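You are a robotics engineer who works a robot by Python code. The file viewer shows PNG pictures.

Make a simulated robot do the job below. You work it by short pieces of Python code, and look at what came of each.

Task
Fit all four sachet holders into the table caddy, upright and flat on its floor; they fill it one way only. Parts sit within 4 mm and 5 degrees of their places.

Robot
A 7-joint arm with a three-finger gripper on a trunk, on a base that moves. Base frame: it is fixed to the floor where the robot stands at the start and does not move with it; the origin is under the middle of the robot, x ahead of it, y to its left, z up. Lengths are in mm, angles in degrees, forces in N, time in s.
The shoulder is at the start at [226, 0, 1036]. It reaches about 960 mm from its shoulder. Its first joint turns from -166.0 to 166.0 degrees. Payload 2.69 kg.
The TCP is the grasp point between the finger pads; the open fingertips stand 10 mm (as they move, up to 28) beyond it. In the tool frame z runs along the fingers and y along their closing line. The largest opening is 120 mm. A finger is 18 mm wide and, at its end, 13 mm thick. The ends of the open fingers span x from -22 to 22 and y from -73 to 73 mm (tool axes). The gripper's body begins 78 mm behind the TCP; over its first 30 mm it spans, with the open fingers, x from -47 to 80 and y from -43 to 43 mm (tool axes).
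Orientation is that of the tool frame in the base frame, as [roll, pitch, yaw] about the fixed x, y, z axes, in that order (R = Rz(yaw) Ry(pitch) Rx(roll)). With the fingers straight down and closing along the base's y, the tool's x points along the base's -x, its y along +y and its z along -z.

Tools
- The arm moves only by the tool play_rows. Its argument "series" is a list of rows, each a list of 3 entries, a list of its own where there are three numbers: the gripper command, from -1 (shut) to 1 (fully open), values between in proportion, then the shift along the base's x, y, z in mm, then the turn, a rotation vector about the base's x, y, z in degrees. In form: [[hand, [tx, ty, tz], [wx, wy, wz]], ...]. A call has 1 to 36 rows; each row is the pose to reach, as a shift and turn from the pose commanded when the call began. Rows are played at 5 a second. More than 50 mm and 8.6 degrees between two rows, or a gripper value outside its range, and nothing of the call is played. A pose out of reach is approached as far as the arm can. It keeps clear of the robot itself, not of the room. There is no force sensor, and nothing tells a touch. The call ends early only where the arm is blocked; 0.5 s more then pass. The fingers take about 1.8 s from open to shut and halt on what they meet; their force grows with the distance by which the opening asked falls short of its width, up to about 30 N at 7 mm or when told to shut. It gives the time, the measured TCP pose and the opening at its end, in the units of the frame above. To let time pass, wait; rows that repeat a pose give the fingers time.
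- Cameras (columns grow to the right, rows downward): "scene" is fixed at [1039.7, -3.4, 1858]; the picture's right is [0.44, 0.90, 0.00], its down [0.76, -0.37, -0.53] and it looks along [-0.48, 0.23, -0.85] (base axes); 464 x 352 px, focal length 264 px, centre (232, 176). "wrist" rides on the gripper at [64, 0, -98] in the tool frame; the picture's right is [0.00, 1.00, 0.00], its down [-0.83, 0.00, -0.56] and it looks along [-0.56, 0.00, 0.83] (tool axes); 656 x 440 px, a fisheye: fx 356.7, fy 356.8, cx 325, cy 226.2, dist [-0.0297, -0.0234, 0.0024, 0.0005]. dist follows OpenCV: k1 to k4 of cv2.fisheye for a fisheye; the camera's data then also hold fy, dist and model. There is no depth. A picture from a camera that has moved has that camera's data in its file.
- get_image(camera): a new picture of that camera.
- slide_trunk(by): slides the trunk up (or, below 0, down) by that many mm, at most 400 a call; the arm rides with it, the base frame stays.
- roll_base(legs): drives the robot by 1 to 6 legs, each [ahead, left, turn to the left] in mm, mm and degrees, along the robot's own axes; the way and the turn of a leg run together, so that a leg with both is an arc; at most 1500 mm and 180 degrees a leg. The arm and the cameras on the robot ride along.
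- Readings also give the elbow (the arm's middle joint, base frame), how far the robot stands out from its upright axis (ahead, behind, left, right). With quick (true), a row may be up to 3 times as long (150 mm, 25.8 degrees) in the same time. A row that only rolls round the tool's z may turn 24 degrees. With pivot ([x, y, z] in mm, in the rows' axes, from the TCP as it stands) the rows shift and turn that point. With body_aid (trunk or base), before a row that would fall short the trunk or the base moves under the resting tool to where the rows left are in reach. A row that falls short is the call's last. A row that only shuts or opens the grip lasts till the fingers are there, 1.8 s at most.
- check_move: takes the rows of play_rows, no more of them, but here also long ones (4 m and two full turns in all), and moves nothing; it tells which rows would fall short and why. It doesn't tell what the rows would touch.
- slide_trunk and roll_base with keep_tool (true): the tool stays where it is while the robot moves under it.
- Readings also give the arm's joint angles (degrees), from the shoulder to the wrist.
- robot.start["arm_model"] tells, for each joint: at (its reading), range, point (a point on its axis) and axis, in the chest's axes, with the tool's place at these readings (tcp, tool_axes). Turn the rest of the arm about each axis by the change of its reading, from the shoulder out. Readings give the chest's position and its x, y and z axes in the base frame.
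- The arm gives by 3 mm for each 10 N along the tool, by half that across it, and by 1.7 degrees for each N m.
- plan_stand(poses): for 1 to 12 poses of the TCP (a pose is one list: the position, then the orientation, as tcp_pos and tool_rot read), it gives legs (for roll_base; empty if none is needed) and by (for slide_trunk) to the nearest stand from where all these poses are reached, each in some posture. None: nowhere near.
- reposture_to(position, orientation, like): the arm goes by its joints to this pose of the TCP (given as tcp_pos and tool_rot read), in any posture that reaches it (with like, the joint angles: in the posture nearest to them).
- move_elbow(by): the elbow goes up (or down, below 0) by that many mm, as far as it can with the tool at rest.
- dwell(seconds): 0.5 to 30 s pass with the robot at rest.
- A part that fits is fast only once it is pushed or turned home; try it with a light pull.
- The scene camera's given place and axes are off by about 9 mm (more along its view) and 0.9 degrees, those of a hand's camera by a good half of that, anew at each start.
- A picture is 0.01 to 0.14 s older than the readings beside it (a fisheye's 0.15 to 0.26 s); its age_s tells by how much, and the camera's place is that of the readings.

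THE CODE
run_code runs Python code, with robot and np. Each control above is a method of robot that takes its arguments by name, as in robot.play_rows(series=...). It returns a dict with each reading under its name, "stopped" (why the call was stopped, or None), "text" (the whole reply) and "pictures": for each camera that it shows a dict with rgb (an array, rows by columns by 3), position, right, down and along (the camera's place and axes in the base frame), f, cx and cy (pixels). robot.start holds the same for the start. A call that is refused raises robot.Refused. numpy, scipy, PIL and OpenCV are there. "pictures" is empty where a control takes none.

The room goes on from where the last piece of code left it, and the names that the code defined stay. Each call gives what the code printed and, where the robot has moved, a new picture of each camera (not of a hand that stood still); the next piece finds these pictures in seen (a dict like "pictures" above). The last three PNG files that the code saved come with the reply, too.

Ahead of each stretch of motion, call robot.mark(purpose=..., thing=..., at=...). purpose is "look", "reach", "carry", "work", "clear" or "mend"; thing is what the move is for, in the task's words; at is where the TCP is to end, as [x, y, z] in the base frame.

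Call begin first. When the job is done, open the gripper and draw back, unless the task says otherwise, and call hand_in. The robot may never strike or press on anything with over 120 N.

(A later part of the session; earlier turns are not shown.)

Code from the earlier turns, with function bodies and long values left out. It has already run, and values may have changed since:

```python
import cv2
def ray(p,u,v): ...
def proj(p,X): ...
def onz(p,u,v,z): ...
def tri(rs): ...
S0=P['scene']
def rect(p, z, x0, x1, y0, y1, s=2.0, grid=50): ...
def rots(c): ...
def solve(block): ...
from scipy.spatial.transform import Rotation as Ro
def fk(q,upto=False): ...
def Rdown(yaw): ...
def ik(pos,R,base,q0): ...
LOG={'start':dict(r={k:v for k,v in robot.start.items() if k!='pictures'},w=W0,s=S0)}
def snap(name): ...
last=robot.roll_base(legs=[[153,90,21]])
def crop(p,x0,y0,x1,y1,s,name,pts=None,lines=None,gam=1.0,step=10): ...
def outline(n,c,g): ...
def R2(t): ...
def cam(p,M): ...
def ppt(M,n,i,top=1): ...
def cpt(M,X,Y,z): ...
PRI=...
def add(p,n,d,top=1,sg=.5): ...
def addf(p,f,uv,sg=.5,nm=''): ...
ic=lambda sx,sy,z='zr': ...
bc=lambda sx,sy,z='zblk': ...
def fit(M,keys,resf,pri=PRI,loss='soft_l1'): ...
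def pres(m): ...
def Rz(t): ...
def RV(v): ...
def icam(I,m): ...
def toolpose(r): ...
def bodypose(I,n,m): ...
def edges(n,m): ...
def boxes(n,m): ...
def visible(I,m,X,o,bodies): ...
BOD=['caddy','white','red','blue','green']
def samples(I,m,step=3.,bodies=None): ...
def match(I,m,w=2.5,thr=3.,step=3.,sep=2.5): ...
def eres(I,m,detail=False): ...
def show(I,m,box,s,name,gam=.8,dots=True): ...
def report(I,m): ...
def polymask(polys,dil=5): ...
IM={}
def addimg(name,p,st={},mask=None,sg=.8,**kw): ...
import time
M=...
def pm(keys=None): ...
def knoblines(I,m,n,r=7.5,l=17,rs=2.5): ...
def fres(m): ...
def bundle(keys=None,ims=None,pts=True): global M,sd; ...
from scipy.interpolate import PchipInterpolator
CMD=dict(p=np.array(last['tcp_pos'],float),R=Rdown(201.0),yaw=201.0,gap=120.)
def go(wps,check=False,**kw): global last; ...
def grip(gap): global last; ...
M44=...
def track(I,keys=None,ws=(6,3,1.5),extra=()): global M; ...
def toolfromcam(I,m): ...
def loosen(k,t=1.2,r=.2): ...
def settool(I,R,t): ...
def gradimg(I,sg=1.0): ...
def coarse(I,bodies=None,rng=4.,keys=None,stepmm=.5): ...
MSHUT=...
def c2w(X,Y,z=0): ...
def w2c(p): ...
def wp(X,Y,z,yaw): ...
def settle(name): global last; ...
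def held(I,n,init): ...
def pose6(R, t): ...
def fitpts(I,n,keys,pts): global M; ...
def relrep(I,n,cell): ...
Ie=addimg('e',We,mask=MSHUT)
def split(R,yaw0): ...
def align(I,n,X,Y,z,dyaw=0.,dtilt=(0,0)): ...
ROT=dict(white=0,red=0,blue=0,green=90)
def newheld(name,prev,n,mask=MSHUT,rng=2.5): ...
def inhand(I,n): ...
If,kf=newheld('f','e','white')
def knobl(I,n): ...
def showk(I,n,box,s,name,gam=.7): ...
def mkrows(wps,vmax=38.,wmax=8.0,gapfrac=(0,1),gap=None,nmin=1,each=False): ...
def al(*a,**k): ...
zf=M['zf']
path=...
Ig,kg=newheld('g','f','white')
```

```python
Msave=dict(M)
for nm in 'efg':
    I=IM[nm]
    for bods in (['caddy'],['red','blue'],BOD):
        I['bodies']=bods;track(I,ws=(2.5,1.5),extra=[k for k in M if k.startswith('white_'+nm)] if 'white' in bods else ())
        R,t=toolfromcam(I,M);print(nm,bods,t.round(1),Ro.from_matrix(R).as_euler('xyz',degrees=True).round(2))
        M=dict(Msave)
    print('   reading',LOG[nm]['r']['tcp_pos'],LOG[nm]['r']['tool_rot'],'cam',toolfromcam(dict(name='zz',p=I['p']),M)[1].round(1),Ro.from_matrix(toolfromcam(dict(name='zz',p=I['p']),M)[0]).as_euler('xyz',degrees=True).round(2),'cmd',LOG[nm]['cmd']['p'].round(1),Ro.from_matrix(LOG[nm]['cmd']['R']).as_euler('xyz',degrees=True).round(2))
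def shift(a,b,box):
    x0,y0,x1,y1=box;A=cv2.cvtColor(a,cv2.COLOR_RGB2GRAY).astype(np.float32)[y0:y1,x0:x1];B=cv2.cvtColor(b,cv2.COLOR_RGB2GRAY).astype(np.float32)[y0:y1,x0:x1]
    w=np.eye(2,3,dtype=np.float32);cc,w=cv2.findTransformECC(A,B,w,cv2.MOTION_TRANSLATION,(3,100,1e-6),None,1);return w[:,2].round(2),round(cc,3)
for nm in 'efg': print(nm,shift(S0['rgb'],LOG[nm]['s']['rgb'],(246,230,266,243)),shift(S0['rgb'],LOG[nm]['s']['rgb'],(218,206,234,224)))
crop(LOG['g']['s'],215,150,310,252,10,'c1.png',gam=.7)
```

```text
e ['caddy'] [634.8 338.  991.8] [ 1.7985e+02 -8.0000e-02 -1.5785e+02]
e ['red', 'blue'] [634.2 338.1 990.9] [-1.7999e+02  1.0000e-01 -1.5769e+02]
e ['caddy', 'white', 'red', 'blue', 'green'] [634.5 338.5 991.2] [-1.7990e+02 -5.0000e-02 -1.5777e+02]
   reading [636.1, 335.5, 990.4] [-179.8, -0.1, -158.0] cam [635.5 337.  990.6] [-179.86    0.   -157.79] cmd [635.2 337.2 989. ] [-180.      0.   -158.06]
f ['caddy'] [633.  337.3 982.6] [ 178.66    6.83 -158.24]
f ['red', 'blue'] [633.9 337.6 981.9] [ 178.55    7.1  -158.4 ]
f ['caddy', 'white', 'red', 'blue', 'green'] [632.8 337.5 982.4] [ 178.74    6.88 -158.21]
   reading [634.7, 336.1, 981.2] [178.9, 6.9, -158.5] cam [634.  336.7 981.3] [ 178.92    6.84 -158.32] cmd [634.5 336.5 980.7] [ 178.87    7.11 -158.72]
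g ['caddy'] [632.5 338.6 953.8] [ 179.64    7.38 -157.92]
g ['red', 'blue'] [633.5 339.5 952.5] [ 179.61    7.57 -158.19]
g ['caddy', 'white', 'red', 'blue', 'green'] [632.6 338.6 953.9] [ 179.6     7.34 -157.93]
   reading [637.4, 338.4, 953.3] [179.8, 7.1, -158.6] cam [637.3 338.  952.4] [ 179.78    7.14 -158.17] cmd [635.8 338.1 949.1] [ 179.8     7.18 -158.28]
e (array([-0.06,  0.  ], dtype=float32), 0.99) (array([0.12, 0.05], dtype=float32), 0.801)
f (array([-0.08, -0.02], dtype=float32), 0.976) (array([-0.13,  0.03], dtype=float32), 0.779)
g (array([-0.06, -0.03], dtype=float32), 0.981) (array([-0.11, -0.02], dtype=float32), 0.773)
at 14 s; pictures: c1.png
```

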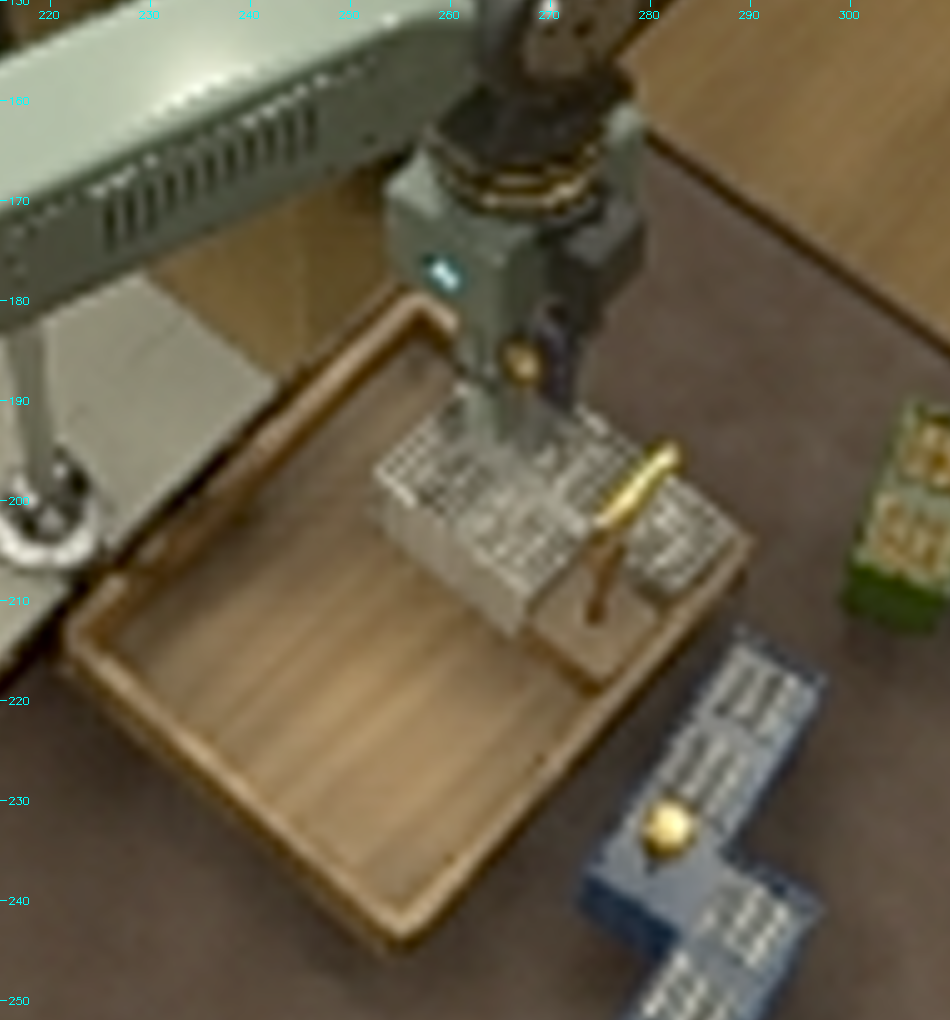

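```python
for nm in 'efg': IM[nm]['bodies']=BOD
M['zp']=877.5
_bp=bodypose
def bodypose(I,n,m):
    if n=='caddy': return Rz(m['ct']),np.array([m['cx'],m['cy'],0])
    st=I['st'].get(n,'');k=n+st
    if k+'z' in m: return RV([m[k+'a'],m[k+'b'],0])@Rz(m[k+'t']),np.array([m[k+'x'],m[k+'y'],m[k+'z']])
    return Rz(m[k+'t']),np.array([m[k+'x'],m[k+'y'],m['zb'] if st=='' else m['zp']])
go([np.r_[CMD['p']+[0.3,0.1,3.0],CMD['yaw']+.2,CMD['tilt'][:2]]],each=True)
robot.mark(purpose='clear',thing='white sachet holder',at=[636,338,1000])
grip(44)
OFF=np.array([0.5,-1.5,-1.0])   # commanded minus camera-measured
def cw(X,Y,z,yaw): return np.r_[c2w(X,Y,z)+OFF,yaw]
kb=np.array([M['bluex'],M['bluey'],M['zb']+M['H']+M['hk']]);yb=M['bluet']+135
robot.mark(purpose='reach',thing='blue sachet holder',at=[float(x) for x in kb.round()])
path=[np.r_[CMD['p']+[-3,-1,45],200,CMD['tilt'][:2]*.6],cw(0,68,1058,192),cw(80,10,1066,176),cw(130,-20,1030,167),np.r_[kb+OFF+[0,0,55],yb]]
go(path,vmax=36)
L=settle('h')
```

```text
1 rows; stopped: None | cmd [636.1 338.2 952.1] 201.93 | tcp [637.5, 338.7, 953.4] [179.6, 7.0, -158.0] gap 16.4 q [69.2, 107.0, -67.1, 136.6, -68.4, 89.9, -109.6] t 14.4
grip None [637.5, 338.6, 953.5] [179.6, 7.0, -158.0] gap 43.7
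11 rows; stopped: None | cmd [822.  300.2 994.2] 164.58 | tcp [821.0, 300.1, 995.2] [179.9, -0.4, 164.6] gap 43.7 q [61.8, 111.4, -79.4, 97.7, -67.0, 97.0, -104.2] t 17.7
settled [820.9, 300.2, 994.9] [179.9, -0.3, 164.7] 43.7 18.2
at 18 s; pictures: scene, wrist
```

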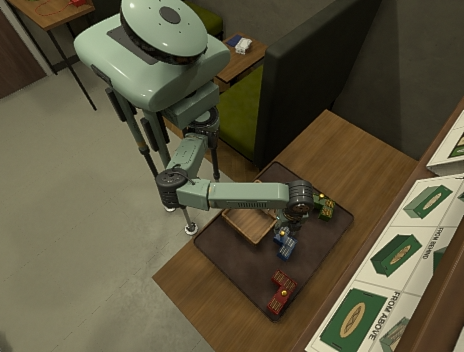

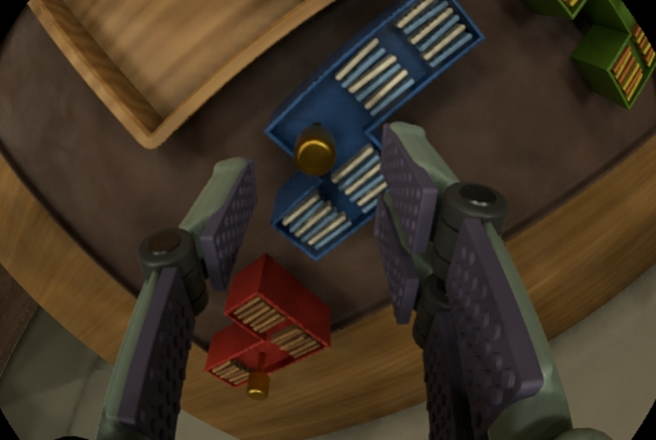

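```python
def placed(n,X,Y,dy=0):
    p=c2w(X,Y);M[n+'Px']=p[0];M[n+'Py']=p[1];M[n+'Pt']=M['ct']+ROT[n]+dy
placed('white',-19.8,81)
ST={'white':'P'}
def newfree(name,mask,bodies=None,rng=3):
    L=LOG[name];I=addimg(name,L['w'],st=ST,mask=mask);loosen(name,1.,.2)
    if bodies: I['bodies']=bodies
    print('coarse',coarse(I,rng=rng));track(I,ws=(2.5,2,1.5));return I
def knobin(I,n):
    R,t=toolfromcam(I,M);Rp,tp=bodypose(I,n,M);K=tp+Rp@[0,0,M['H']+M['hk']]
    print('tool',t.round(1),Ro.from_matrix(R).as_euler('xyz',degrees=True).round(2),'cmd-tool',(CMD['p']-t).round(1),'knob top in tool',(R.T@(K-t)).round(2));return K-t
Ih=newfree('h',M44,['caddy','red','blue','green'])
track(Ih,ws=(1.5,),extra=['bluex','bluey','bluet'])
d=knobin(Ih,'blue');pm(['bluex','bluey','bluet']);report(Ih,M)
showk(Ih,'blue',(0,0,656,410),2,'c1.png')
```

```text
coarse (np.float64(3.4590170921675774), array([ 0.5, -1.5,  0. ]))
tool [820.3 303.2 995.8] [179.79  -0.23 165.07] cmd-tool [ 1.8 -2.9 -1.6] knob top in tool [-1.9  -1.5  55.63]
bluex 821.57 +- 0.79 | bluey 301.48 +- 0.64 | bluet 29.49 +- 0.14 | 
h caddy ri0:0.5(50) ri1:-0.5(52) ro0:-0.2(56) ro1:0.3(70) fl0:0.1(45)
h red t0:0.4(27) t1:-0.0(10) t2:1.3(10) t3:-0.2(15) t4:0.5(8) t5:0.6(21) b0:0.4(26) b1:0.5(11) b3:0.3(8) v0:0.4(10) v1:0.5(10) v2:-0.1(5) v4:0.0(9)
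h blue t0:0.0(58) t1:-0.2(9) t2:-0.5(18) t3:-0.1(13) t4:-0.3(23) t5:-0.3(4) t6:-0.2(46) t7:-0.2(12) b0:-0.2(47) b2:-0.3(8) v1:-0.4(3) v3:-0.1(9)
h green t2:0.5(5) t3:-0.3(4) t4:0.2(10) t5:-0.3(12) t6:0.2(13) t7:-0.6(1) b5:-0.6(10) b6:-1.0(3) v3:-0.1(9) v5:0.0(10) v6:0.1(10) v7:0.0(10)
at 18 s; pictures: c1.png
```

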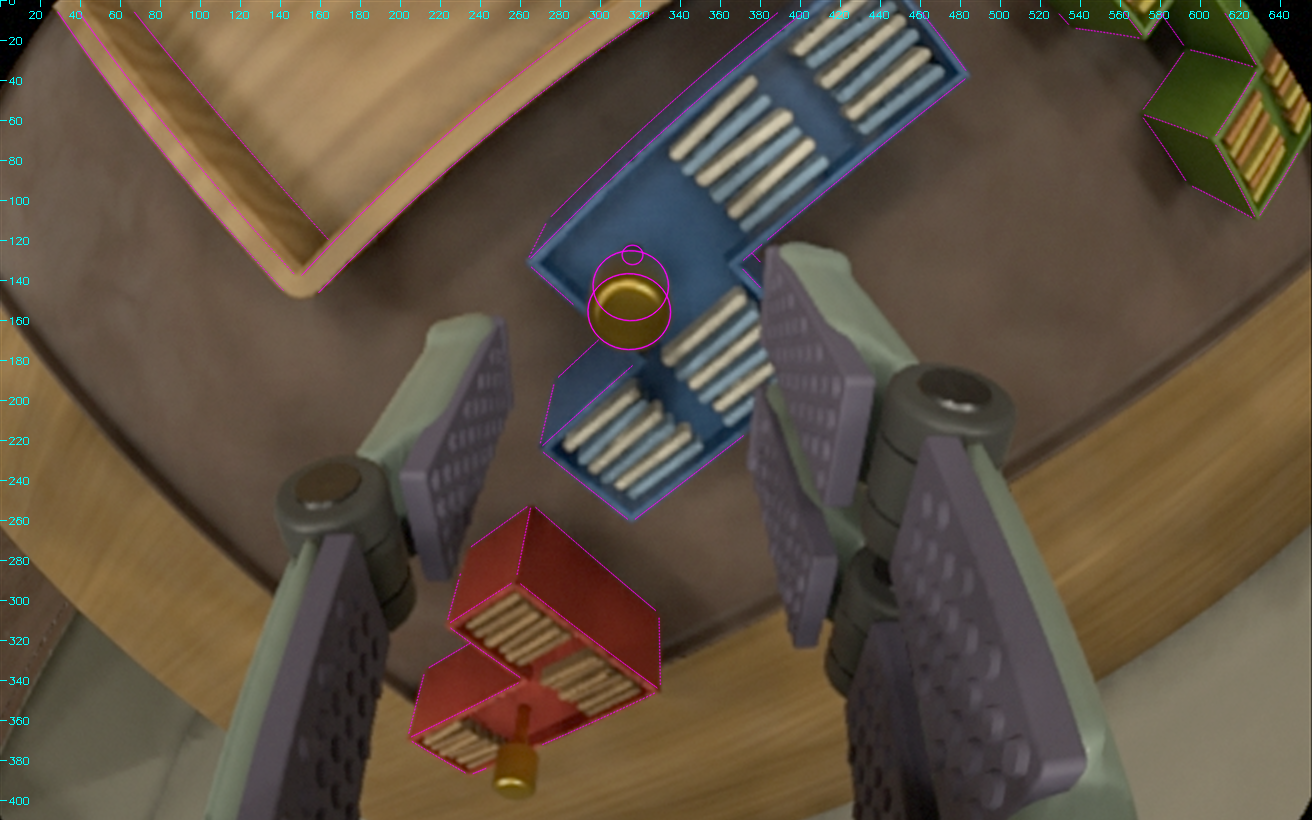

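```python
def descend(I,n):
    R,t=toolfromcam(I,M);Rp,tp=bodypose(I,n,M);K=tp+Rp@[0,0,M['H']+M['hk']]
    d=K-t-R@[0,0.3,0.];y=CMD['yaw']
    go([np.r_[CMD['p']+d*[1,1,.5],y],np.r_[CMD['p']+d,y]],vmax=22,gap=34,nmin=4)
    grip(0)
descend(Ih,'blue')
L=snap('i');L['cmd']={k:np.copy(v) for k,v in CMD.items()}
Ii=newfree('i',MSHUT,['caddy','red','green'])
ki=held(Ii,'blue',[M['bluex'],M['bluey'],M['zb'],M['bluet'],0,0]);Ii['bodies']=['caddy','red','green','blue'];track(Ii,ws=(2.5,1.5),extra=ki)
inhand(Ii,'blue');relrep(Ii,'blue',(-1.5,0));report(Ii,M)
showk(Ii,'blue',(0,0,656,410),2,'c1.png')
```

```text
4 rows; stopped: None | cmd [823.3 298.3 938.5] 164.58 | tcp [822.0, 299.0, 939.7] [-179.9, 0.0, 164.7] gap 33.9 q [62.5, 108.0, -84.3, 101.7, -71.2, 91.9, -103.2] t 19.8
grip None [822.0, 299.1, 939.5] [-179.8, -0.1, 164.7] gap 16.8
coarse (np.float64(3.3422723810243866), array([ 1. , -1.5, -1. ]))
tool [822.1 301.7 939.6] [-179.82   -0.22  165.09] knob top in tool [ 0.15 -0.56 -1.57] axis [-0.36 -0.41]
blue in caddy: knob-cell bottom [138.16 -23.69 864.18] target [-60.46   0.  ] yaw 8.03 tiltX 0.53 tiltY 0.33
 bottom corners [[105.2, 72.4, 865.3], [121.9, -45.3, 864.1], [161.8, -39.7, 863.9], [167.4, -79.6, 863.5], [205.4, -74.3, 863.3], [194.4, 3.6, 864.1], [154.5, -2.0, 864.3], [143.2, 77.8, 865.1]]
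i caddy ri0:0.9(41) ri1:-0.7(67) ro0:-0.7(38) ro1:0.5(86) fl0:-0.0(50)
i red t0:0.6(31) t1:0.3(7) t2:0.9(12) t3:-0.0(8) t4:0.2(2) t5:0.6(22) b0:0.2(29) v0:0.3(14) v1:0.8(12)
i green t2:1.0(6) b4:0.9(2) b5:-0.6(11) b6:-1.4(5) v3:-0.2(13) v5:-0.4(1) v6:0.2(9) v7:-0.0(2)
i blue t0:-0.1(67) t2:-0.8(5) t3:-0.0(18) t4:-0.2(8) t6:-0.2(57) t7:0.0(15) b0:-0.1(50) v1:0.0(12)
at 21 s; pictures: scene, wrist, c1.png
```

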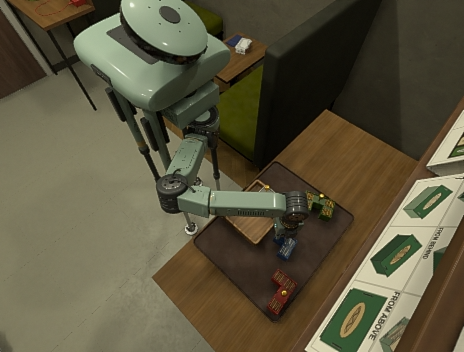

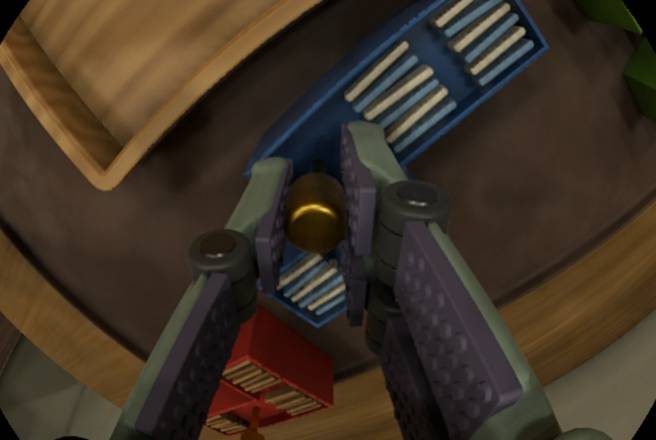

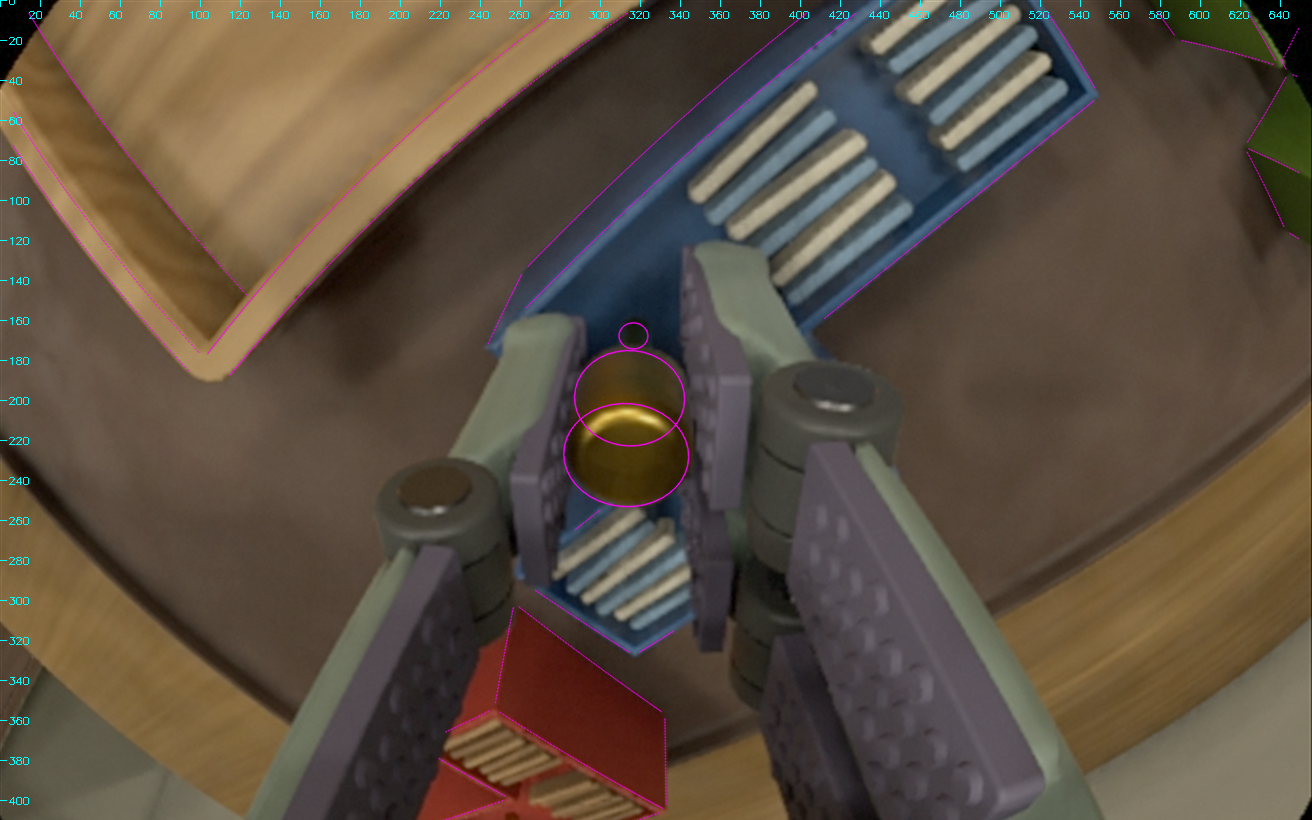

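```python
from matplotlib.path import Path as MPath
def pdist(poly,p):
    a=poly;b=np.roll(poly,-1,0);t=np.clip(((p-a)*(b-a)).sum(1)/((b-a)**2).sum(1),0,1);d=np.linalg.norm(a+(b-a)*t[:,None]-p,axis=1).min()
    return -d if MPath(poly).contains_point(p) else d
def carrycheck(I,n,path,**kw):
    rows,new,Q=mkrows(path,**kw);Rp,tp=bodypose(I,n,M);C=LOG[I['name']]['cmd'];Rt,tt=toolfromcam(I,M)
    for q in Q:
        R=RV([q[4],q[5],0])@Rdown(q[3]);dR=R@C['R'].T;t=dR@(tp-tt)+tt+q[:3]-C['p'];Rn=dR@Rp
        poly=np.array([w2c(Rn@np.r_[o,0]+t) for o in outline(n,M['c'],M['g'])])
        card=min(pdist(poly,np.array([60.5,y])) for y in (21,30,40,50,60))
        kn={b:round(pdist(poly,w2c(bodypose(I,b,M)[1]))-9) for b in BOD[1:] if b!=n}
        print(w2c(t).round(),'zbot',round(t[2]-3.7),'yaw',round(q[3]),'card',round(card),'tcp-card',round(min(np.linalg.norm(w2c(t)-[60.5,y]) for y in (21,40,60))),kn)
    print(robot.check_move(series=rows)['text'])
pb=[al(Ii,'blue',X,Y,z,dy) for X,Y,z,dy in [(138,-25,908,7.5),(118,-82,936,4),(60,-108,943,1),(0,-90,943,0),(-54,-48,941,0),(-60.8,0,934,0)]]
for p in pb: p[4:]=0
carrycheck(Ii,'blue',pb,vmax=30)
```

```text
Traceback (most recent call last):
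  File "code35", line 2, in <module>
    from matplotlib.path import Path as MPath
ModuleNotFoundError: No module named 'matplotlib'
at 21 s; pictures: none, as the robot has not moved
```

```python
def pdist(poly,p): return -cv2.pointPolygonTest(poly.astype(np.float32).reshape(-1,1,2),(float(p[0]),float(p[1])),True)
def carrycheck(I,n,path,**kw):
    rows,new,Q=mkrows(path,**kw);Rp,tp=bodypose(I,n,M);C=LOG[I['name']]['cmd'];Rt,tt=toolfromcam(I,M)
    for q in Q:
        R=RV([q[4],q[5],0])@Rdown(q[3]);dR=R@C['R'].T;t=dR@(tp-tt)+tt+q[:3]-C['p'];Rn=dR@Rp
        poly=np.array([w2c(Rn@np.r_[o,0]+t) for o in outline(n,M['c'],M['g'])])
        card=min(pdist(poly,np.array([60.5,y])) for y in (21,30,40,50,60))
        kn={b:round(pdist(poly,w2c(bodypose(I,b,M)[1]))-9) for b in BOD[1:] if b!=n}
        print(w2c(t).round(),'zbot',round(t[2]-3.7),'yaw',round(q[3]),'card',round(card),'tcp-card',round(min(np.linalg.norm(w2c(t)-[60.5,y]) for y in (21,40,60))),kn)
    print(robot.check_move(series=rows)['text'])
pb=[al(Ii,'blue',X,Y,z,dy) for X,Y,z,dy in [(138,-25,908,7.5),(118,-82,936,4),(60,-108,943,1),(0,-90,943,0),(-54,-48,941,0),(-60.8,0,934,0)]]
for p in pb: p[4:]=0
carrycheck(Ii,'blue',pb,vmax=30)
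```

```text
[138. -24.] zbot 875 yaw 165 card 46 tcp-card 89 {'white': 116, 'red': 111, 'green': 118}
[138. -24.] zbot 904 yaw 164 card 46 tcp-card 89 {'white': 117, 'red': 111, 'green': 118}
[131. -45.] zbot 921 yaw 163 card 41 tcp-card 96 {'white': 115, 'red': 98, 'green': 139}
[122. -70.] zbot 930 yaw 161 card 34 tcp-card 110 {'white': 117, 'red': 87, 'green': 166}
[107. -94.] zbot 935 yaw 160 card 27 tcp-card 124 {'white': 118, 'red': 91, 'green': 191}
[  81. -106.] zbot 938 yaw 158 card 27 tcp-card 128 {'white': 108, 'red': 115, 'green': 209}
[  52. -106.] zbot 939 yaw 157 card 27 tcp-card 127 {'white': 92, 'red': 144, 'green': 218}
[ 25. -98.] zbot 939 yaw 157 card 26 tcp-card 124 {'white': 74, 'red': 173, 'green': 223}
[ -2. -88.] zbot 939 yaw 157 card 45 tcp-card 126 {'white': 61, 'red': 201, 'green': 230}
[-27. -74.] zbot 939 yaw 157 card 69 tcp-card 129 {'white': 46, 'red': 228, 'green': 235}
[-49. -54.] zbot 938 yaw 157 card 75 tcp-card 133 {'white': 28, 'red': 253, 'green': 237}
[-61. -29.] zbot 935 yaw 157 card 69 tcp-card 131 {'white': 15, 'red': 272, 'green': 231}
[-62.  -9.] zbot 932 yaw 157 card 64 tcp-card 126 {'white': 14, 'red': 280, 'green': 222}
[-61.   1.] zbot 930 yaw 157 card 62 tcp-card 123 {'white': 13, 'red': 283, 'green': 217}
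every row is in reach
at 21 s; pictures: scene, wrist
```

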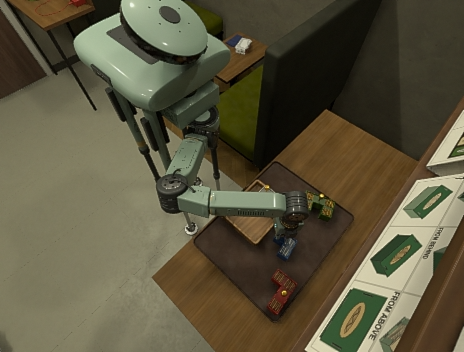

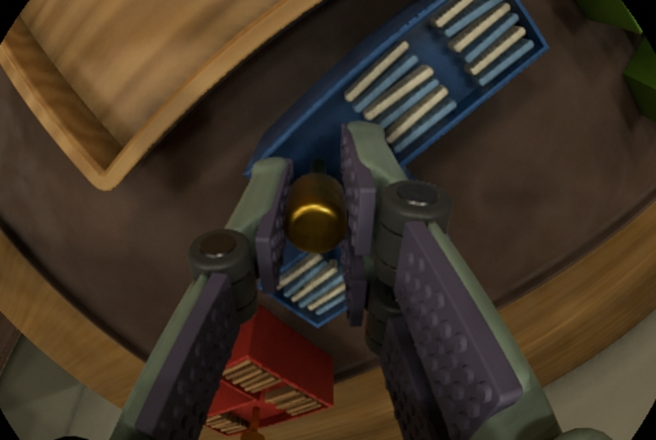

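```python
robot.mark(purpose='carry',thing='blue sachet holder',at=[628,248,952])
go(pb,vmax=30)
L=settle('j')
Ij,kj=newheld('j','i','blue',rng=3)
showk(Ij,'blue',(0,0,656,410),2,'c1.png')
```

```text
14 rows; stopped: None | cmd [ 629.1  246.8 1008.3] 156.55 | tcp [629.2, 245.6, 1009.5] [-179.9, -0.1, 156.6] gap 16.8 q [87.1, 111.8, -59.4, 132.2, -53.4, 95.7, -82.5] t 24.0
settled [629.5, 245.4, 1009.6] [180.0, -0.1, 156.6] 16.8 24.5
at 25 s; pictures: scene, wrist, c1.png
```

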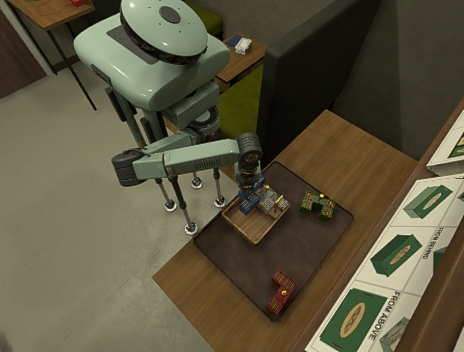

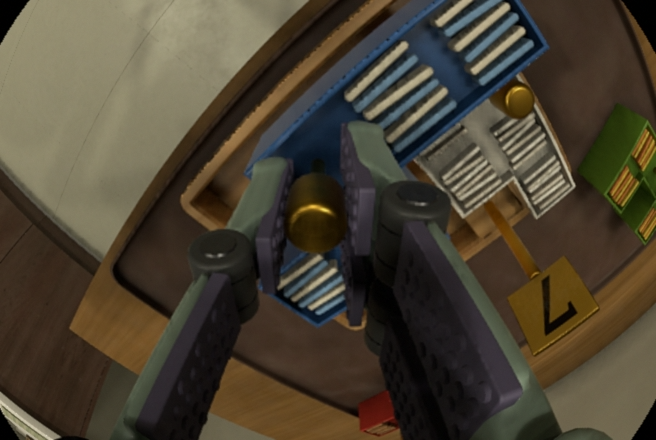

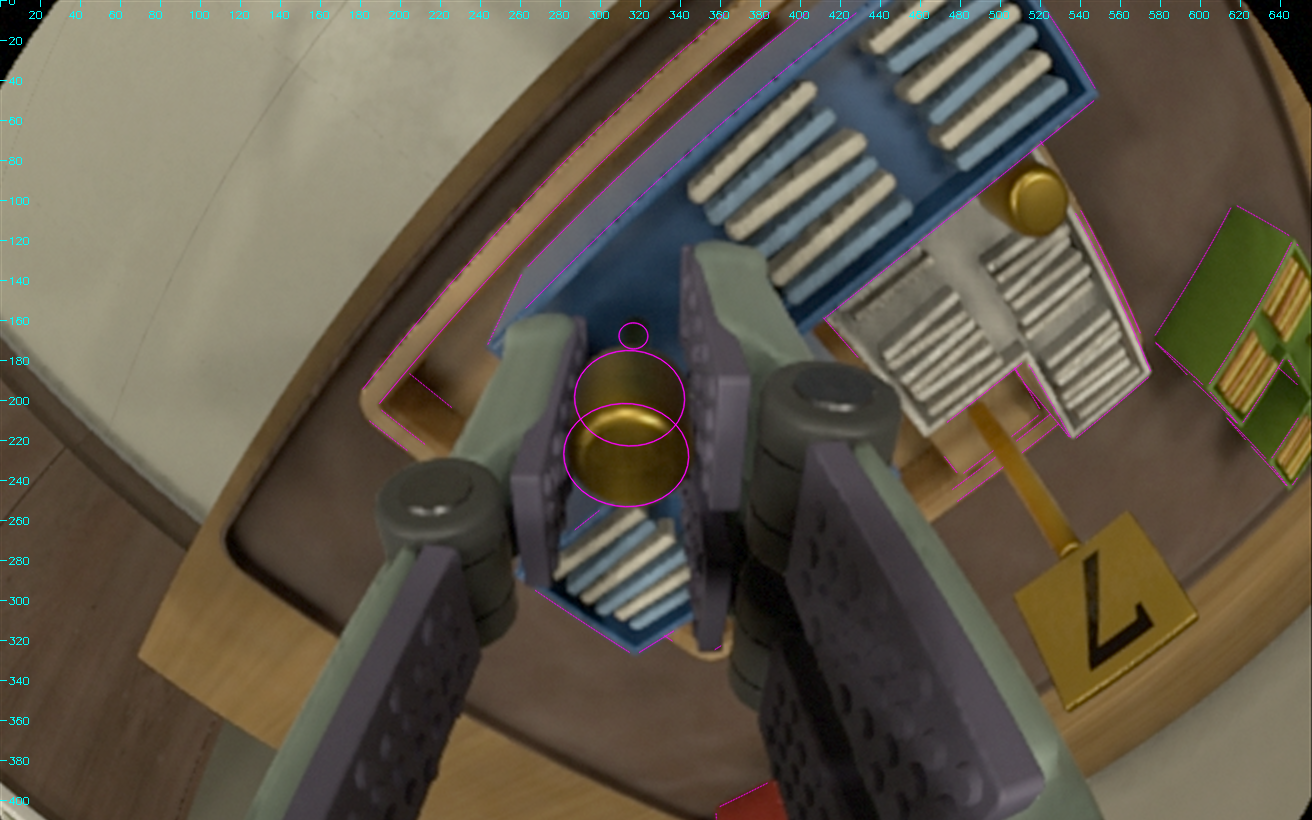

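```python
wP=['whitePx','whitePy','whitePt']
def prep(n):
    print(n,'placed at',w2c([M[n+'Px'],M[n+'Py']]).round(2),'yaw',round(M[n+'Pt']-M['ct']-ROT[n],2),'zp',round(M['zp'],2))
track(Ij,ws=(2.5,2,1.5),extra=kj+wP)
inhand(Ij,'blue');relrep(Ij,'blue',(-1.5,0));prep('white');report(Ij,M)
t0=time.time()
for k in 'hij': match(IM[k],M,1.5)
PRI['zp']=(877.5,1.5)
bundle();print(time.time()-t0);pm()
inhand(Ii,'blue');inhand(Ij,'blue');relrep(Ij,'blue',(-1.5,0));prep('white');report(Ij,M)
show(Ij,M,(170,0,600,340),3,'c1.png')
```

```text
tool [ 628.9  247.5 1009.8] [179.85  -0.3  157.04] knob top in tool [ 0.78  0.05 -1.64] axis [-0.21  0.1 ]
blue in caddy: knob-cell bottom [-61.44  -1.47 934.5 ] target [-60.46   0.  ] yaw -0.30 tiltX 0.39 tiltY 0.33
 bottom corners [[-80.1, 98.4, 935.3], [-80.7, -20.5, 934.5], [-40.4, -20.7, 934.2], [-40.6, -61.0, 934.0], [-2.3, -61.2, 933.7], [-1.9, 17.4, 934.3], [-42.2, 17.6, 934.5], [-41.8, 98.2, 935.1]]
white placed at [-20.48  81.05] yaw -0.2 zp 877.5
j caddy ri0:0.1(8) ri1:0.0(16) ri3:-0.6(92) ro0:-0.1(9) ro1:-0.3(16) ro2:-0.1(29) ro3:0.6(86) fl0:-0.1(4) bt0:-0.2(4) bt1:-0.6(11) bt2:0.7(3)
j white t1:0.5(8) t2:-0.3(15) t3:0.1(9) t4:0.3(15) t5:0.2(32)
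j red t3:0.8(10) t4:0.7(1) t5:0.2(2) b3:-0.8(9) v4:0.3(6)
j blue t0:-0.2(63) t2:0.1(6) t3:0.2(17) t4:-0.5(7) t6:-0.1(57) t7:0.1(15) b0:-0.0(60) v1:0.0(12)
j green t0:-0.2(1) t1:0.3(26) t3:1.1(8) t4:-0.4(3) t5:-0.1(7) t7:-0.9(1) b1:-0.3(24) v1:-0.2(9) v5:0.0(3) v7:0.3(2)
34.29487061500549
c 40.24 +- 0.1 | g 0.93 +- 0.02 | zb 863.22 +- 0.65 | H 42.91 +- 0.14 | hk 34.06 +- 1.89 | cx 684.69 +- 0.35 | cy 272.19 +- 0.35 | ct 21.65 +- 0.11 | m 0.43 +- 0.08 | zr 900.1 +- 0.58 | zf 873.77 +- 0.63 | zblk 899.47 +- 0.58 | gb 0.7 +- 0.05 | whitex 788.49 +- 0.49 | whitey 152.14 +- 0.4 | whitet 16.39 +- 0.12 | redx 996.94 +- 0.9 | redy 203.69 +- 0.68 | redt 24.37 +- 0.12 | bluex 822.09 +- 0.54 | bluey 301.13 +- 0.46 | bluet 29.4 +- 0.12 | greenx 756.95 +- 0.68 | greeny 519.32 +- 0.85 | greent -49.02 +- 0.15 | wt0 2.53 +- 0.23 | wr0 -0.09 +- 0.05 | wt1 -1.45 +- 0.16 | wr1 0.2 +- 0.08 | wt2 16.51 +- 0.23 | wr2 -0.14 +- 0.09 | st0 0.12 +- 4.01 | sr0 -0.4 +- 0.24 | st1 2.42 +- 4.46 | sr1 -0.2 +- 0.22 | st2 5.58 +- 3.35 | sr2 -0.64 +- 0.19 | bev 1.51 +- 0.05 | wt 8.84 +- 0.05 | gbot -0.02 +- 0.05 | zp 875.96 +- 0.76 | whitePx 636.74 +- 0.53 | whitePy 340.39 +- 0.52 | whitePt 21.66 +- 0.21 | 
tool [822.7 301.3 939.3] [-1.7978e+02 -1.4000e-01  1.6505e+02] knob top in tool [ 0.46 -0.33 -1.63] axis [-0.18 -0.3 ]
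tool [ 629.4  247.6 1009.4] [179.85  -0.26 156.97] knob top in tool [ 1.08  0.23 -1.7 ] axis [-0.03  0.17]
blue in caddy: knob-cell bottom [-61.35  -1.32 934.17] target [-60.36   0.  ] yaw -0.34 tiltX 0.19 tiltY 0.23
 bottom corners [[-79.9, 98.5, 934.6], [-80.7, -20.4, 934.2], [-40.4, -20.6, 934.0], [-40.7, -60.9, 933.9], [-2.3, -61.1, 933.7], [-1.8, 17.5, 934.0], [-42.1, 17.8, 934.2], [-41.6, 98.2, 934.4]]
white placed at [-19.4   81.07] yaw 0.0 zp 875.96
j caddy ri0:0.1(8) ri1:0.2(16) ri3:-0.5(92) ro0:-0.2(9) ro1:-0.3(16) ro2:-0.1(29) ro3:0.5(86) fl0:-0.1(4) bt0:-0.1(4) bt1:-0.5(11) bt2:0.7(2)
j white t1:-0.1(7) t2:-0.0(15) t3:-0.0(9) t4:0.0(15) t5:-0.0(32)
j red t3:0.8(10) t4:0.6(1) t5:0.1(2) b3:-0.7(9) v4:0.2(6)
j blue t0:-0.2(60) t2:0.2(6) t3:0.2(17) t4:-0.3(7) t6:-0.1(57) t7:0.1(15) b0:-0.0(60) v1:-0.0(12)
j green t0:-0.2(1) t1:0.2(26) t3:1.1(7) t4:-0.4(3) t5:-0.1(7) t7:-0.8(1) b1:-0.2(24) v1:-0.2(9) v5:0.1(3) v7:0.5(1)
at 25 s; pictures: c1.png
```

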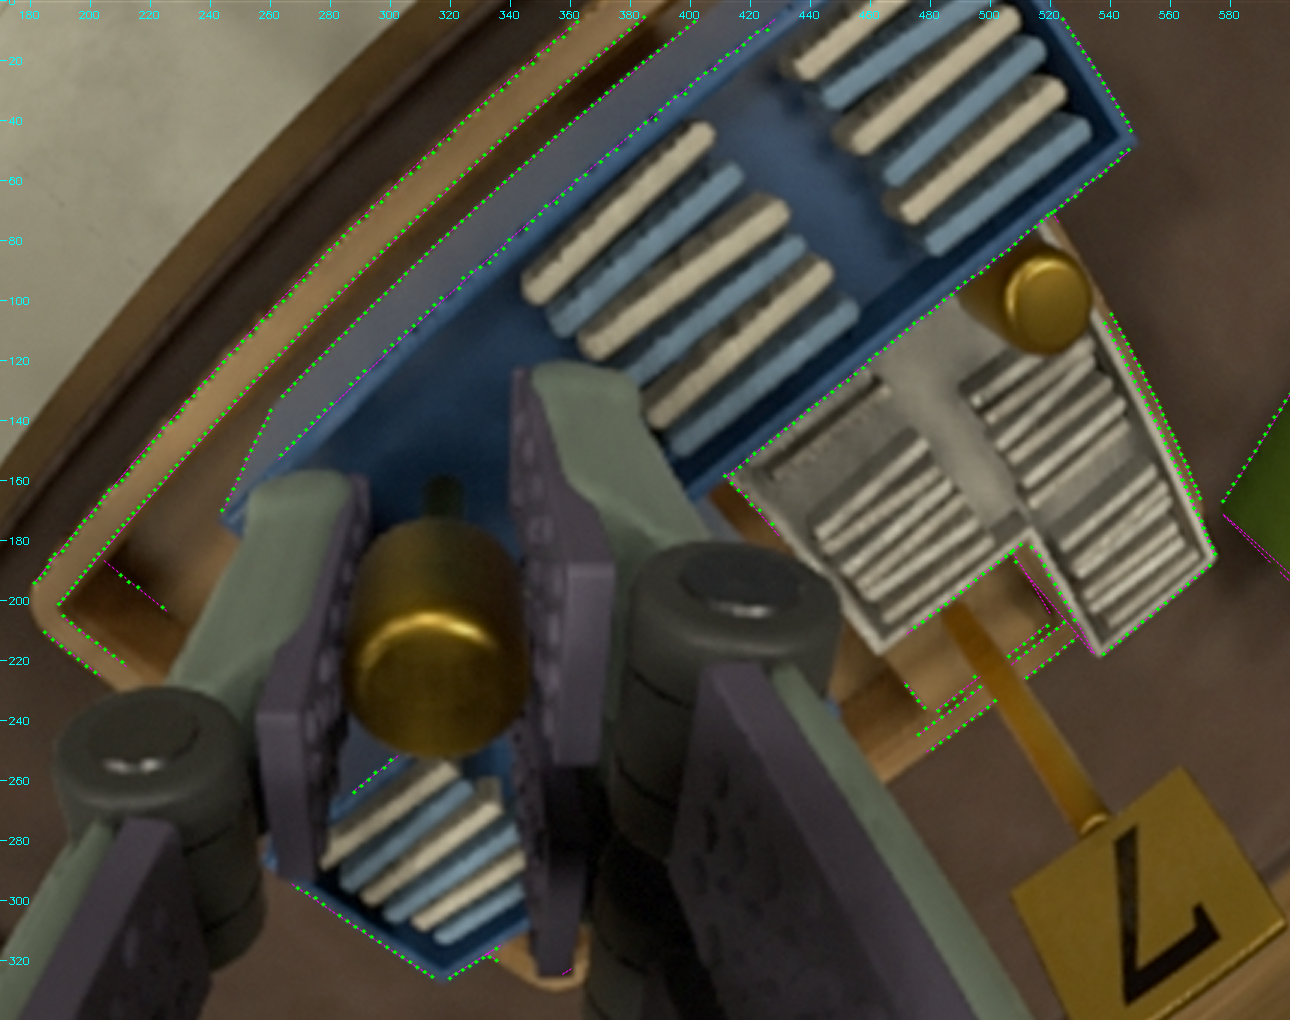

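```python
path=[al(Ij,'blue',X,Y,z) for X,Y,z in [(-60.4,-.6,929),(-60.3,-.6,921),(-60.3,-.6,912),(-60.3,-.6,903),(-60.3,-.5,894),(-60.3,-.1,885),(-60.3,.4,879),(-60.3,.5,876.8)]]
print(np.round(path,2))
go(path,each=True)
L=settle('k')
Ik,kk=newheld('k','j','blue');track(Ik,ws=(2,1.5),extra=kk)
inhand(Ik,'blue');relrep(Ik,'blue',(-1.5,0));report(Ik,M)
showk(Ik,'blue',(0,0,656,410),2,'c1.png')
```

```text
[[ 6.29410e+02  2.47910e+02  1.00317e+03  1.56890e+02 -9.00000e-02
  -2.80000e-01]
 [ 6.29500e+02  2.47950e+02  9.95170e+02  1.56890e+02 -9.00000e-02
  -2.80000e-01]
 [ 6.29500e+02  2.47950e+02  9.86170e+02  1.56890e+02 -9.00000e-02
  -2.80000e-01]
 [ 6.29500e+02  2.47950e+02  9.77170e+02  1.56890e+02 -9.00000e-02
  -2.80000e-01]
 [ 6.29460e+02  2.48040e+02  9.68170e+02  1.56890e+02 -9.00000e-02
  -2.80000e-01]
 [ 6.29310e+02  2.48410e+02  9.59170e+02  1.56890e+02 -9.00000e-02
  -2.80000e-01]
 [ 6.29130e+02  2.48870e+02  9.53170e+02  1.56890e+02 -9.00000e-02
  -2.80000e-01]
 [ 6.29090e+02  2.48970e+02  9.50970e+02  1.56890e+02 -9.00000e-02
  -2.80000e-01]]
8 rows; stopped: None | cmd [629.1 249.  951. ] 156.89 | tcp [631.2, 249.2, 952.2] [-179.9, 0.5, 157.1] gap 16.8 q [86.5, 109.7, -67.0, 137.4, -60.5, 90.2, -81.1] t 26.4
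settled [631.2, 249.1, 952.3] [-180.0, 0.5, 157.0] 16.8 26.9
tool [629.9 250.4 952. ] [179.92   0.33 157.53] knob top in tool [ 1.28  0.25 -1.44] axis [ 0.22 -0.03]
blue in caddy: knob-cell bottom [-5.9050e+01  6.3000e-01  8.7643e+02] target [-60.36   0.  ] yaw 0.19 tiltX -0.31 tiltY -0.47
 bottom corners [[-78.6, 100.2, 875.7], [-78.2, -18.6, 876.4], [-37.9, -18.5, 876.7], [-37.8, -58.7, 876.9], [0.6, -58.6, 877.2], [0.3, 20.0, 876.8], [-39.9, 19.9, 876.5], [-40.2, 100.4, 876.0]]
k caddy ri0:0.5(51) ri1:0.0(28) ri3:-0.5(116) ro0:-0.4(54) ro1:-0.7(27) ro2:-0.6(2) ro3:0.5(99) fl0:0.3(15) fl1:-0.1(4) bt0:-0.0(5) bt1:-0.7(11) bt2:0.9(1)
k white t0:0.1(52) t2:0.0(23) t3:0.1(8) t4:-0.1(18) t5:0.0(41) v4:-0.2(2)
k red b1:-0.4(1) b3:-0.6(6) v2:0.1(6)
k blue t0:-0.2(65) t2:0.1(6) t3:0.2(17) t4:-0.2(8) t6:0.0(53) t7:0.0(15) b0:0.3(8) v1:-0.5(12)
k green t1:0.2(4) b1:-0.6(23) v2:-0.6(1)
at 27 s; pictures: scene, wrist, c1.png
```

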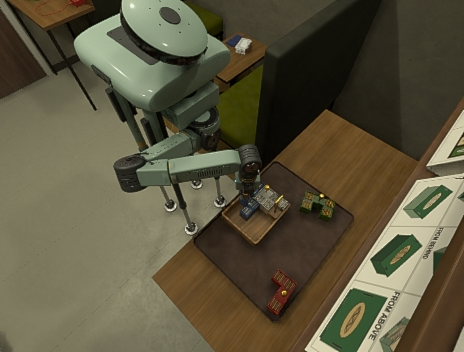

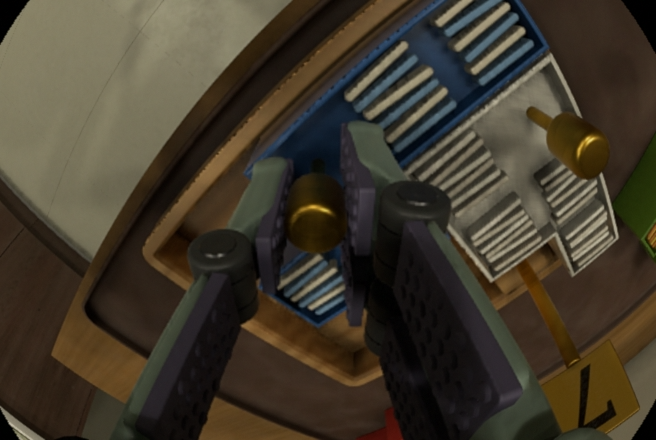

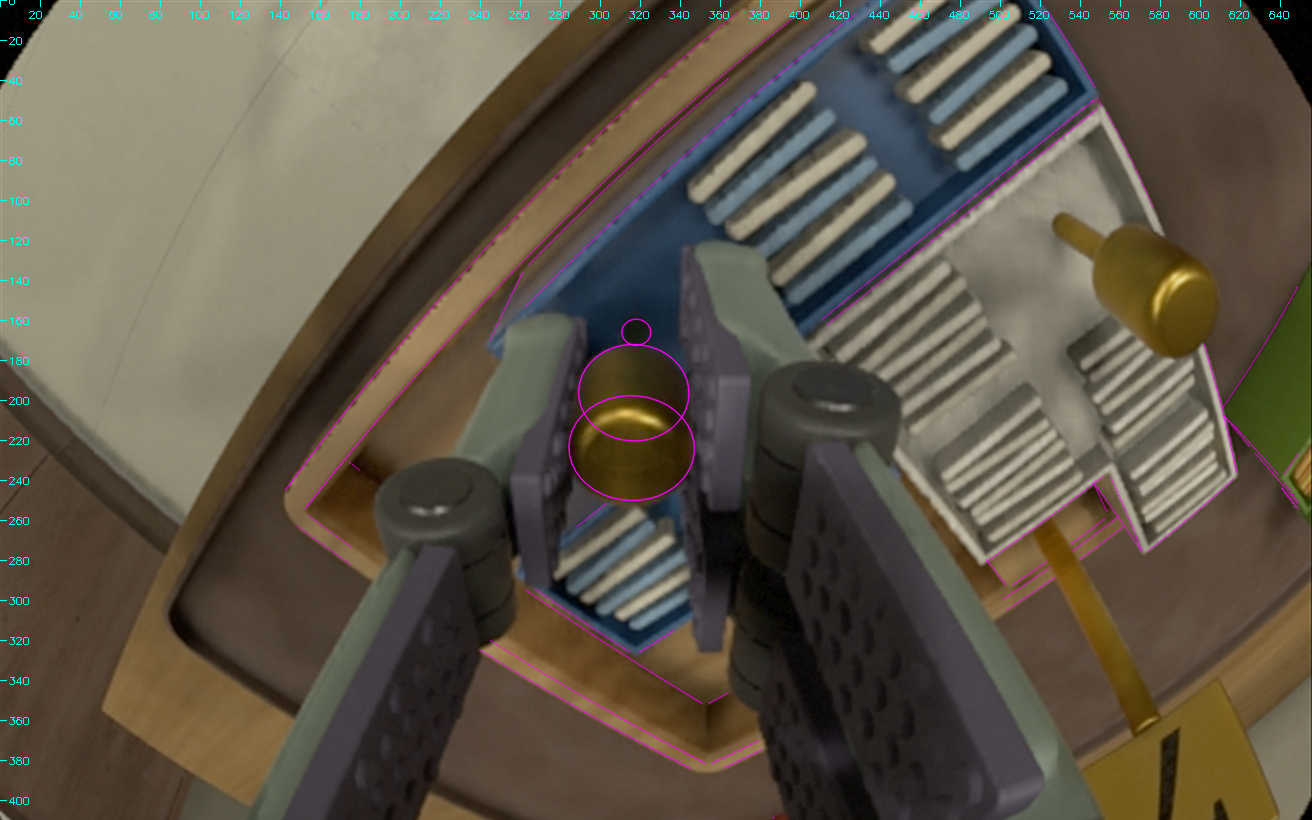

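```python
go([np.r_[CMD['p']+Rz(M['ct'])@[-.9,0,-1.0],CMD['yaw']-.1,CMD['tilt'][:2]]],each=True)
robot.mark(purpose='clear',thing='blue sachet holder',at=[629,249,1000])
grip(44)
placed('blue',-59.8,.6);ST['blue']='P'
OFF=np.array([1.0,-2.0,-1.2])
kr=np.array([M['redx'],M['redy'],M['zb']+M['H']+M['hk']]);print(w2c(kr))
path=[np.r_[CMD['p']+[0,0,45],155],cw(0,-45,1020,138),cw(170,-135,1018,96),np.r_[kr+OFF+[0,0,50],75]]
go(path,vmax=38,check=True)
robot.mark(purpose='reach',thing='red sachet holder',at=[float(x) for x in kr.round()])
go(path,vmax=38)
L=settle('l')
```

```text
1 rows; stopped: None | cmd [628.3 248.6 950. ] 156.79 | tcp [628.2, 247.8, 951.3] [-180.0, 0.5, 157.0] gap 16.8 q [86.7, 109.5, -67.0, 137.8, -60.6, 90.0, -80.9] t 27.4
grip None [628.2, 247.8, 951.3] [180.0, 0.4, 156.6] gap 43.9
[ 264.94312467 -178.88479928]
[[ 6.2830e+02  2.4860e+02  9.6890e+02  1.5650e+02 -0.0000e+00 -1.0000e-01]
 [ 6.3520e+02  2.4640e+02  1.0035e+03  1.5270e+02  0.0000e+00  0.0000e+00]
 [ 6.6960e+02  2.3610e+02  1.0150e+03  1.4500e+02  0.0000e+00  0.0000e+00]
 [ 7.0580e+02  2.2780e+02  1.0188e+03  1.3720e+02  0.0000e+00  0.0000e+00]
 [ 7.4120e+02  2.2240e+02  1.0187e+03  1.2920e+02  0.0000e+00  0.0000e+00]
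 [ 7.7680e+02  2.1790e+02  1.0185e+03  1.2130e+02  0.0000e+00  0.0000e+00]
 [ 8.1290e+02  2.1410e+02  1.0182e+03  1.1330e+02  0.0000e+00  0.0000e+00]
 [ 8.4950e+02  2.1080e+02  1.0176e+03  1.0540e+02  0.0000e+00  0.0000e+00]
 [ 8.8690e+02  2.0790e+02  1.0169e+03  9.7400e+01  0.0000e+00  0.0000e+00]
 [ 9.2430e+02  2.0540e+02  1.0129e+03  8.9600e+01  0.0000e+00  0.0000e+00]
 [ 9.6060e+02  2.0330e+02  1.0024e+03  8.2300e+01  0.0000e+00  0.0000e+00]
 [ 9.8550e+02  2.0220e+02  9.9350e+02  7.7400e+01  0.0000e+00  0.0000e+00]
 [ 9.9790e+02  2.0170e+02  9.8900e+02  7.5000e+01  0.0000e+00  0.0000e+00]]
every row is in reach
13 rows; stopped: None | cmd [997.9 201.7 989. ] 75.0 | tcp [998.8, 200.6, 990.9] [-179.6, 0.2, 75.1] gap 43.9 q [46.6, 109.1, -93.1, 49.7, -73.2, 100.4, -50.0] t 31.2
settled [998.8, 200.4, 991.1] [-179.8, 0.2, 75.1] 43.9 31.7
at 32 s; pictures: scene, wrist
```

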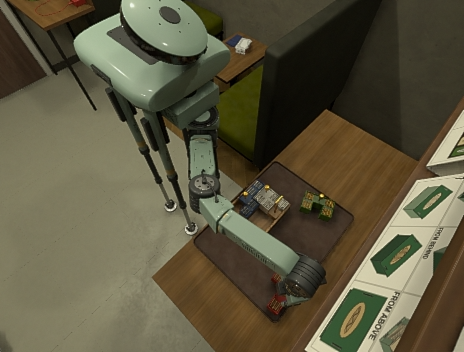

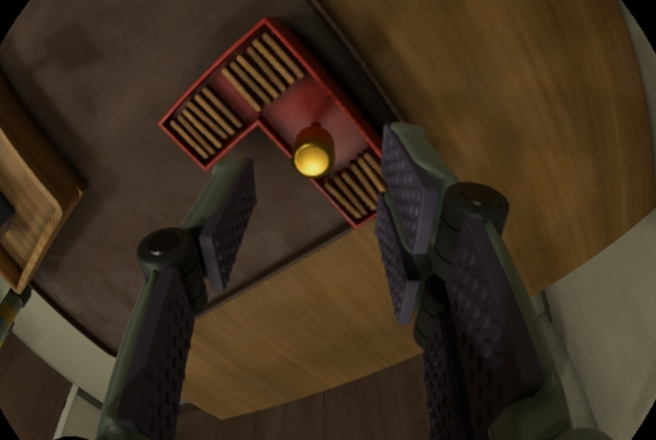

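```python
Il=newfree('l',M44,['caddy','red'],rng=4)
track(Il,ws=(1.5,),extra=['redt'])
d=knobin(Il,'red');pm(['redx','redy','redt']);report(Il,M)
showk(Il,'red',(0,0,440,320),3,'c1.png')
```

```text
coarse (np.float64(4.275073575734707), array([-1. , -2.5,  1. ]))
tool [999.4 204.5 990.6] [-179.92    0.52   75.53] cmd-tool [-1.4 -2.8 -1.6] knob top in tool [-0.92 -2.06 50.41]
redx 996.94 +- 0.9 | redy 203.69 +- 0.68 | redt 24.66 +- 0.12 | 
l caddy ri0:0.3(27) ri1:-0.5(14) ri3:-0.3(1) ro0:-0.1(27) ro1:0.4(22) ro3:-1.1(1) fl3:-0.3(7)
l red t0:0.3(48) t1:0.1(20) t2:0.9(14) t3:-0.1(32) t5:0.2(52) b5:-0.4(49) v0:-0.2(2)
at 32 s; pictures: c1.png
```

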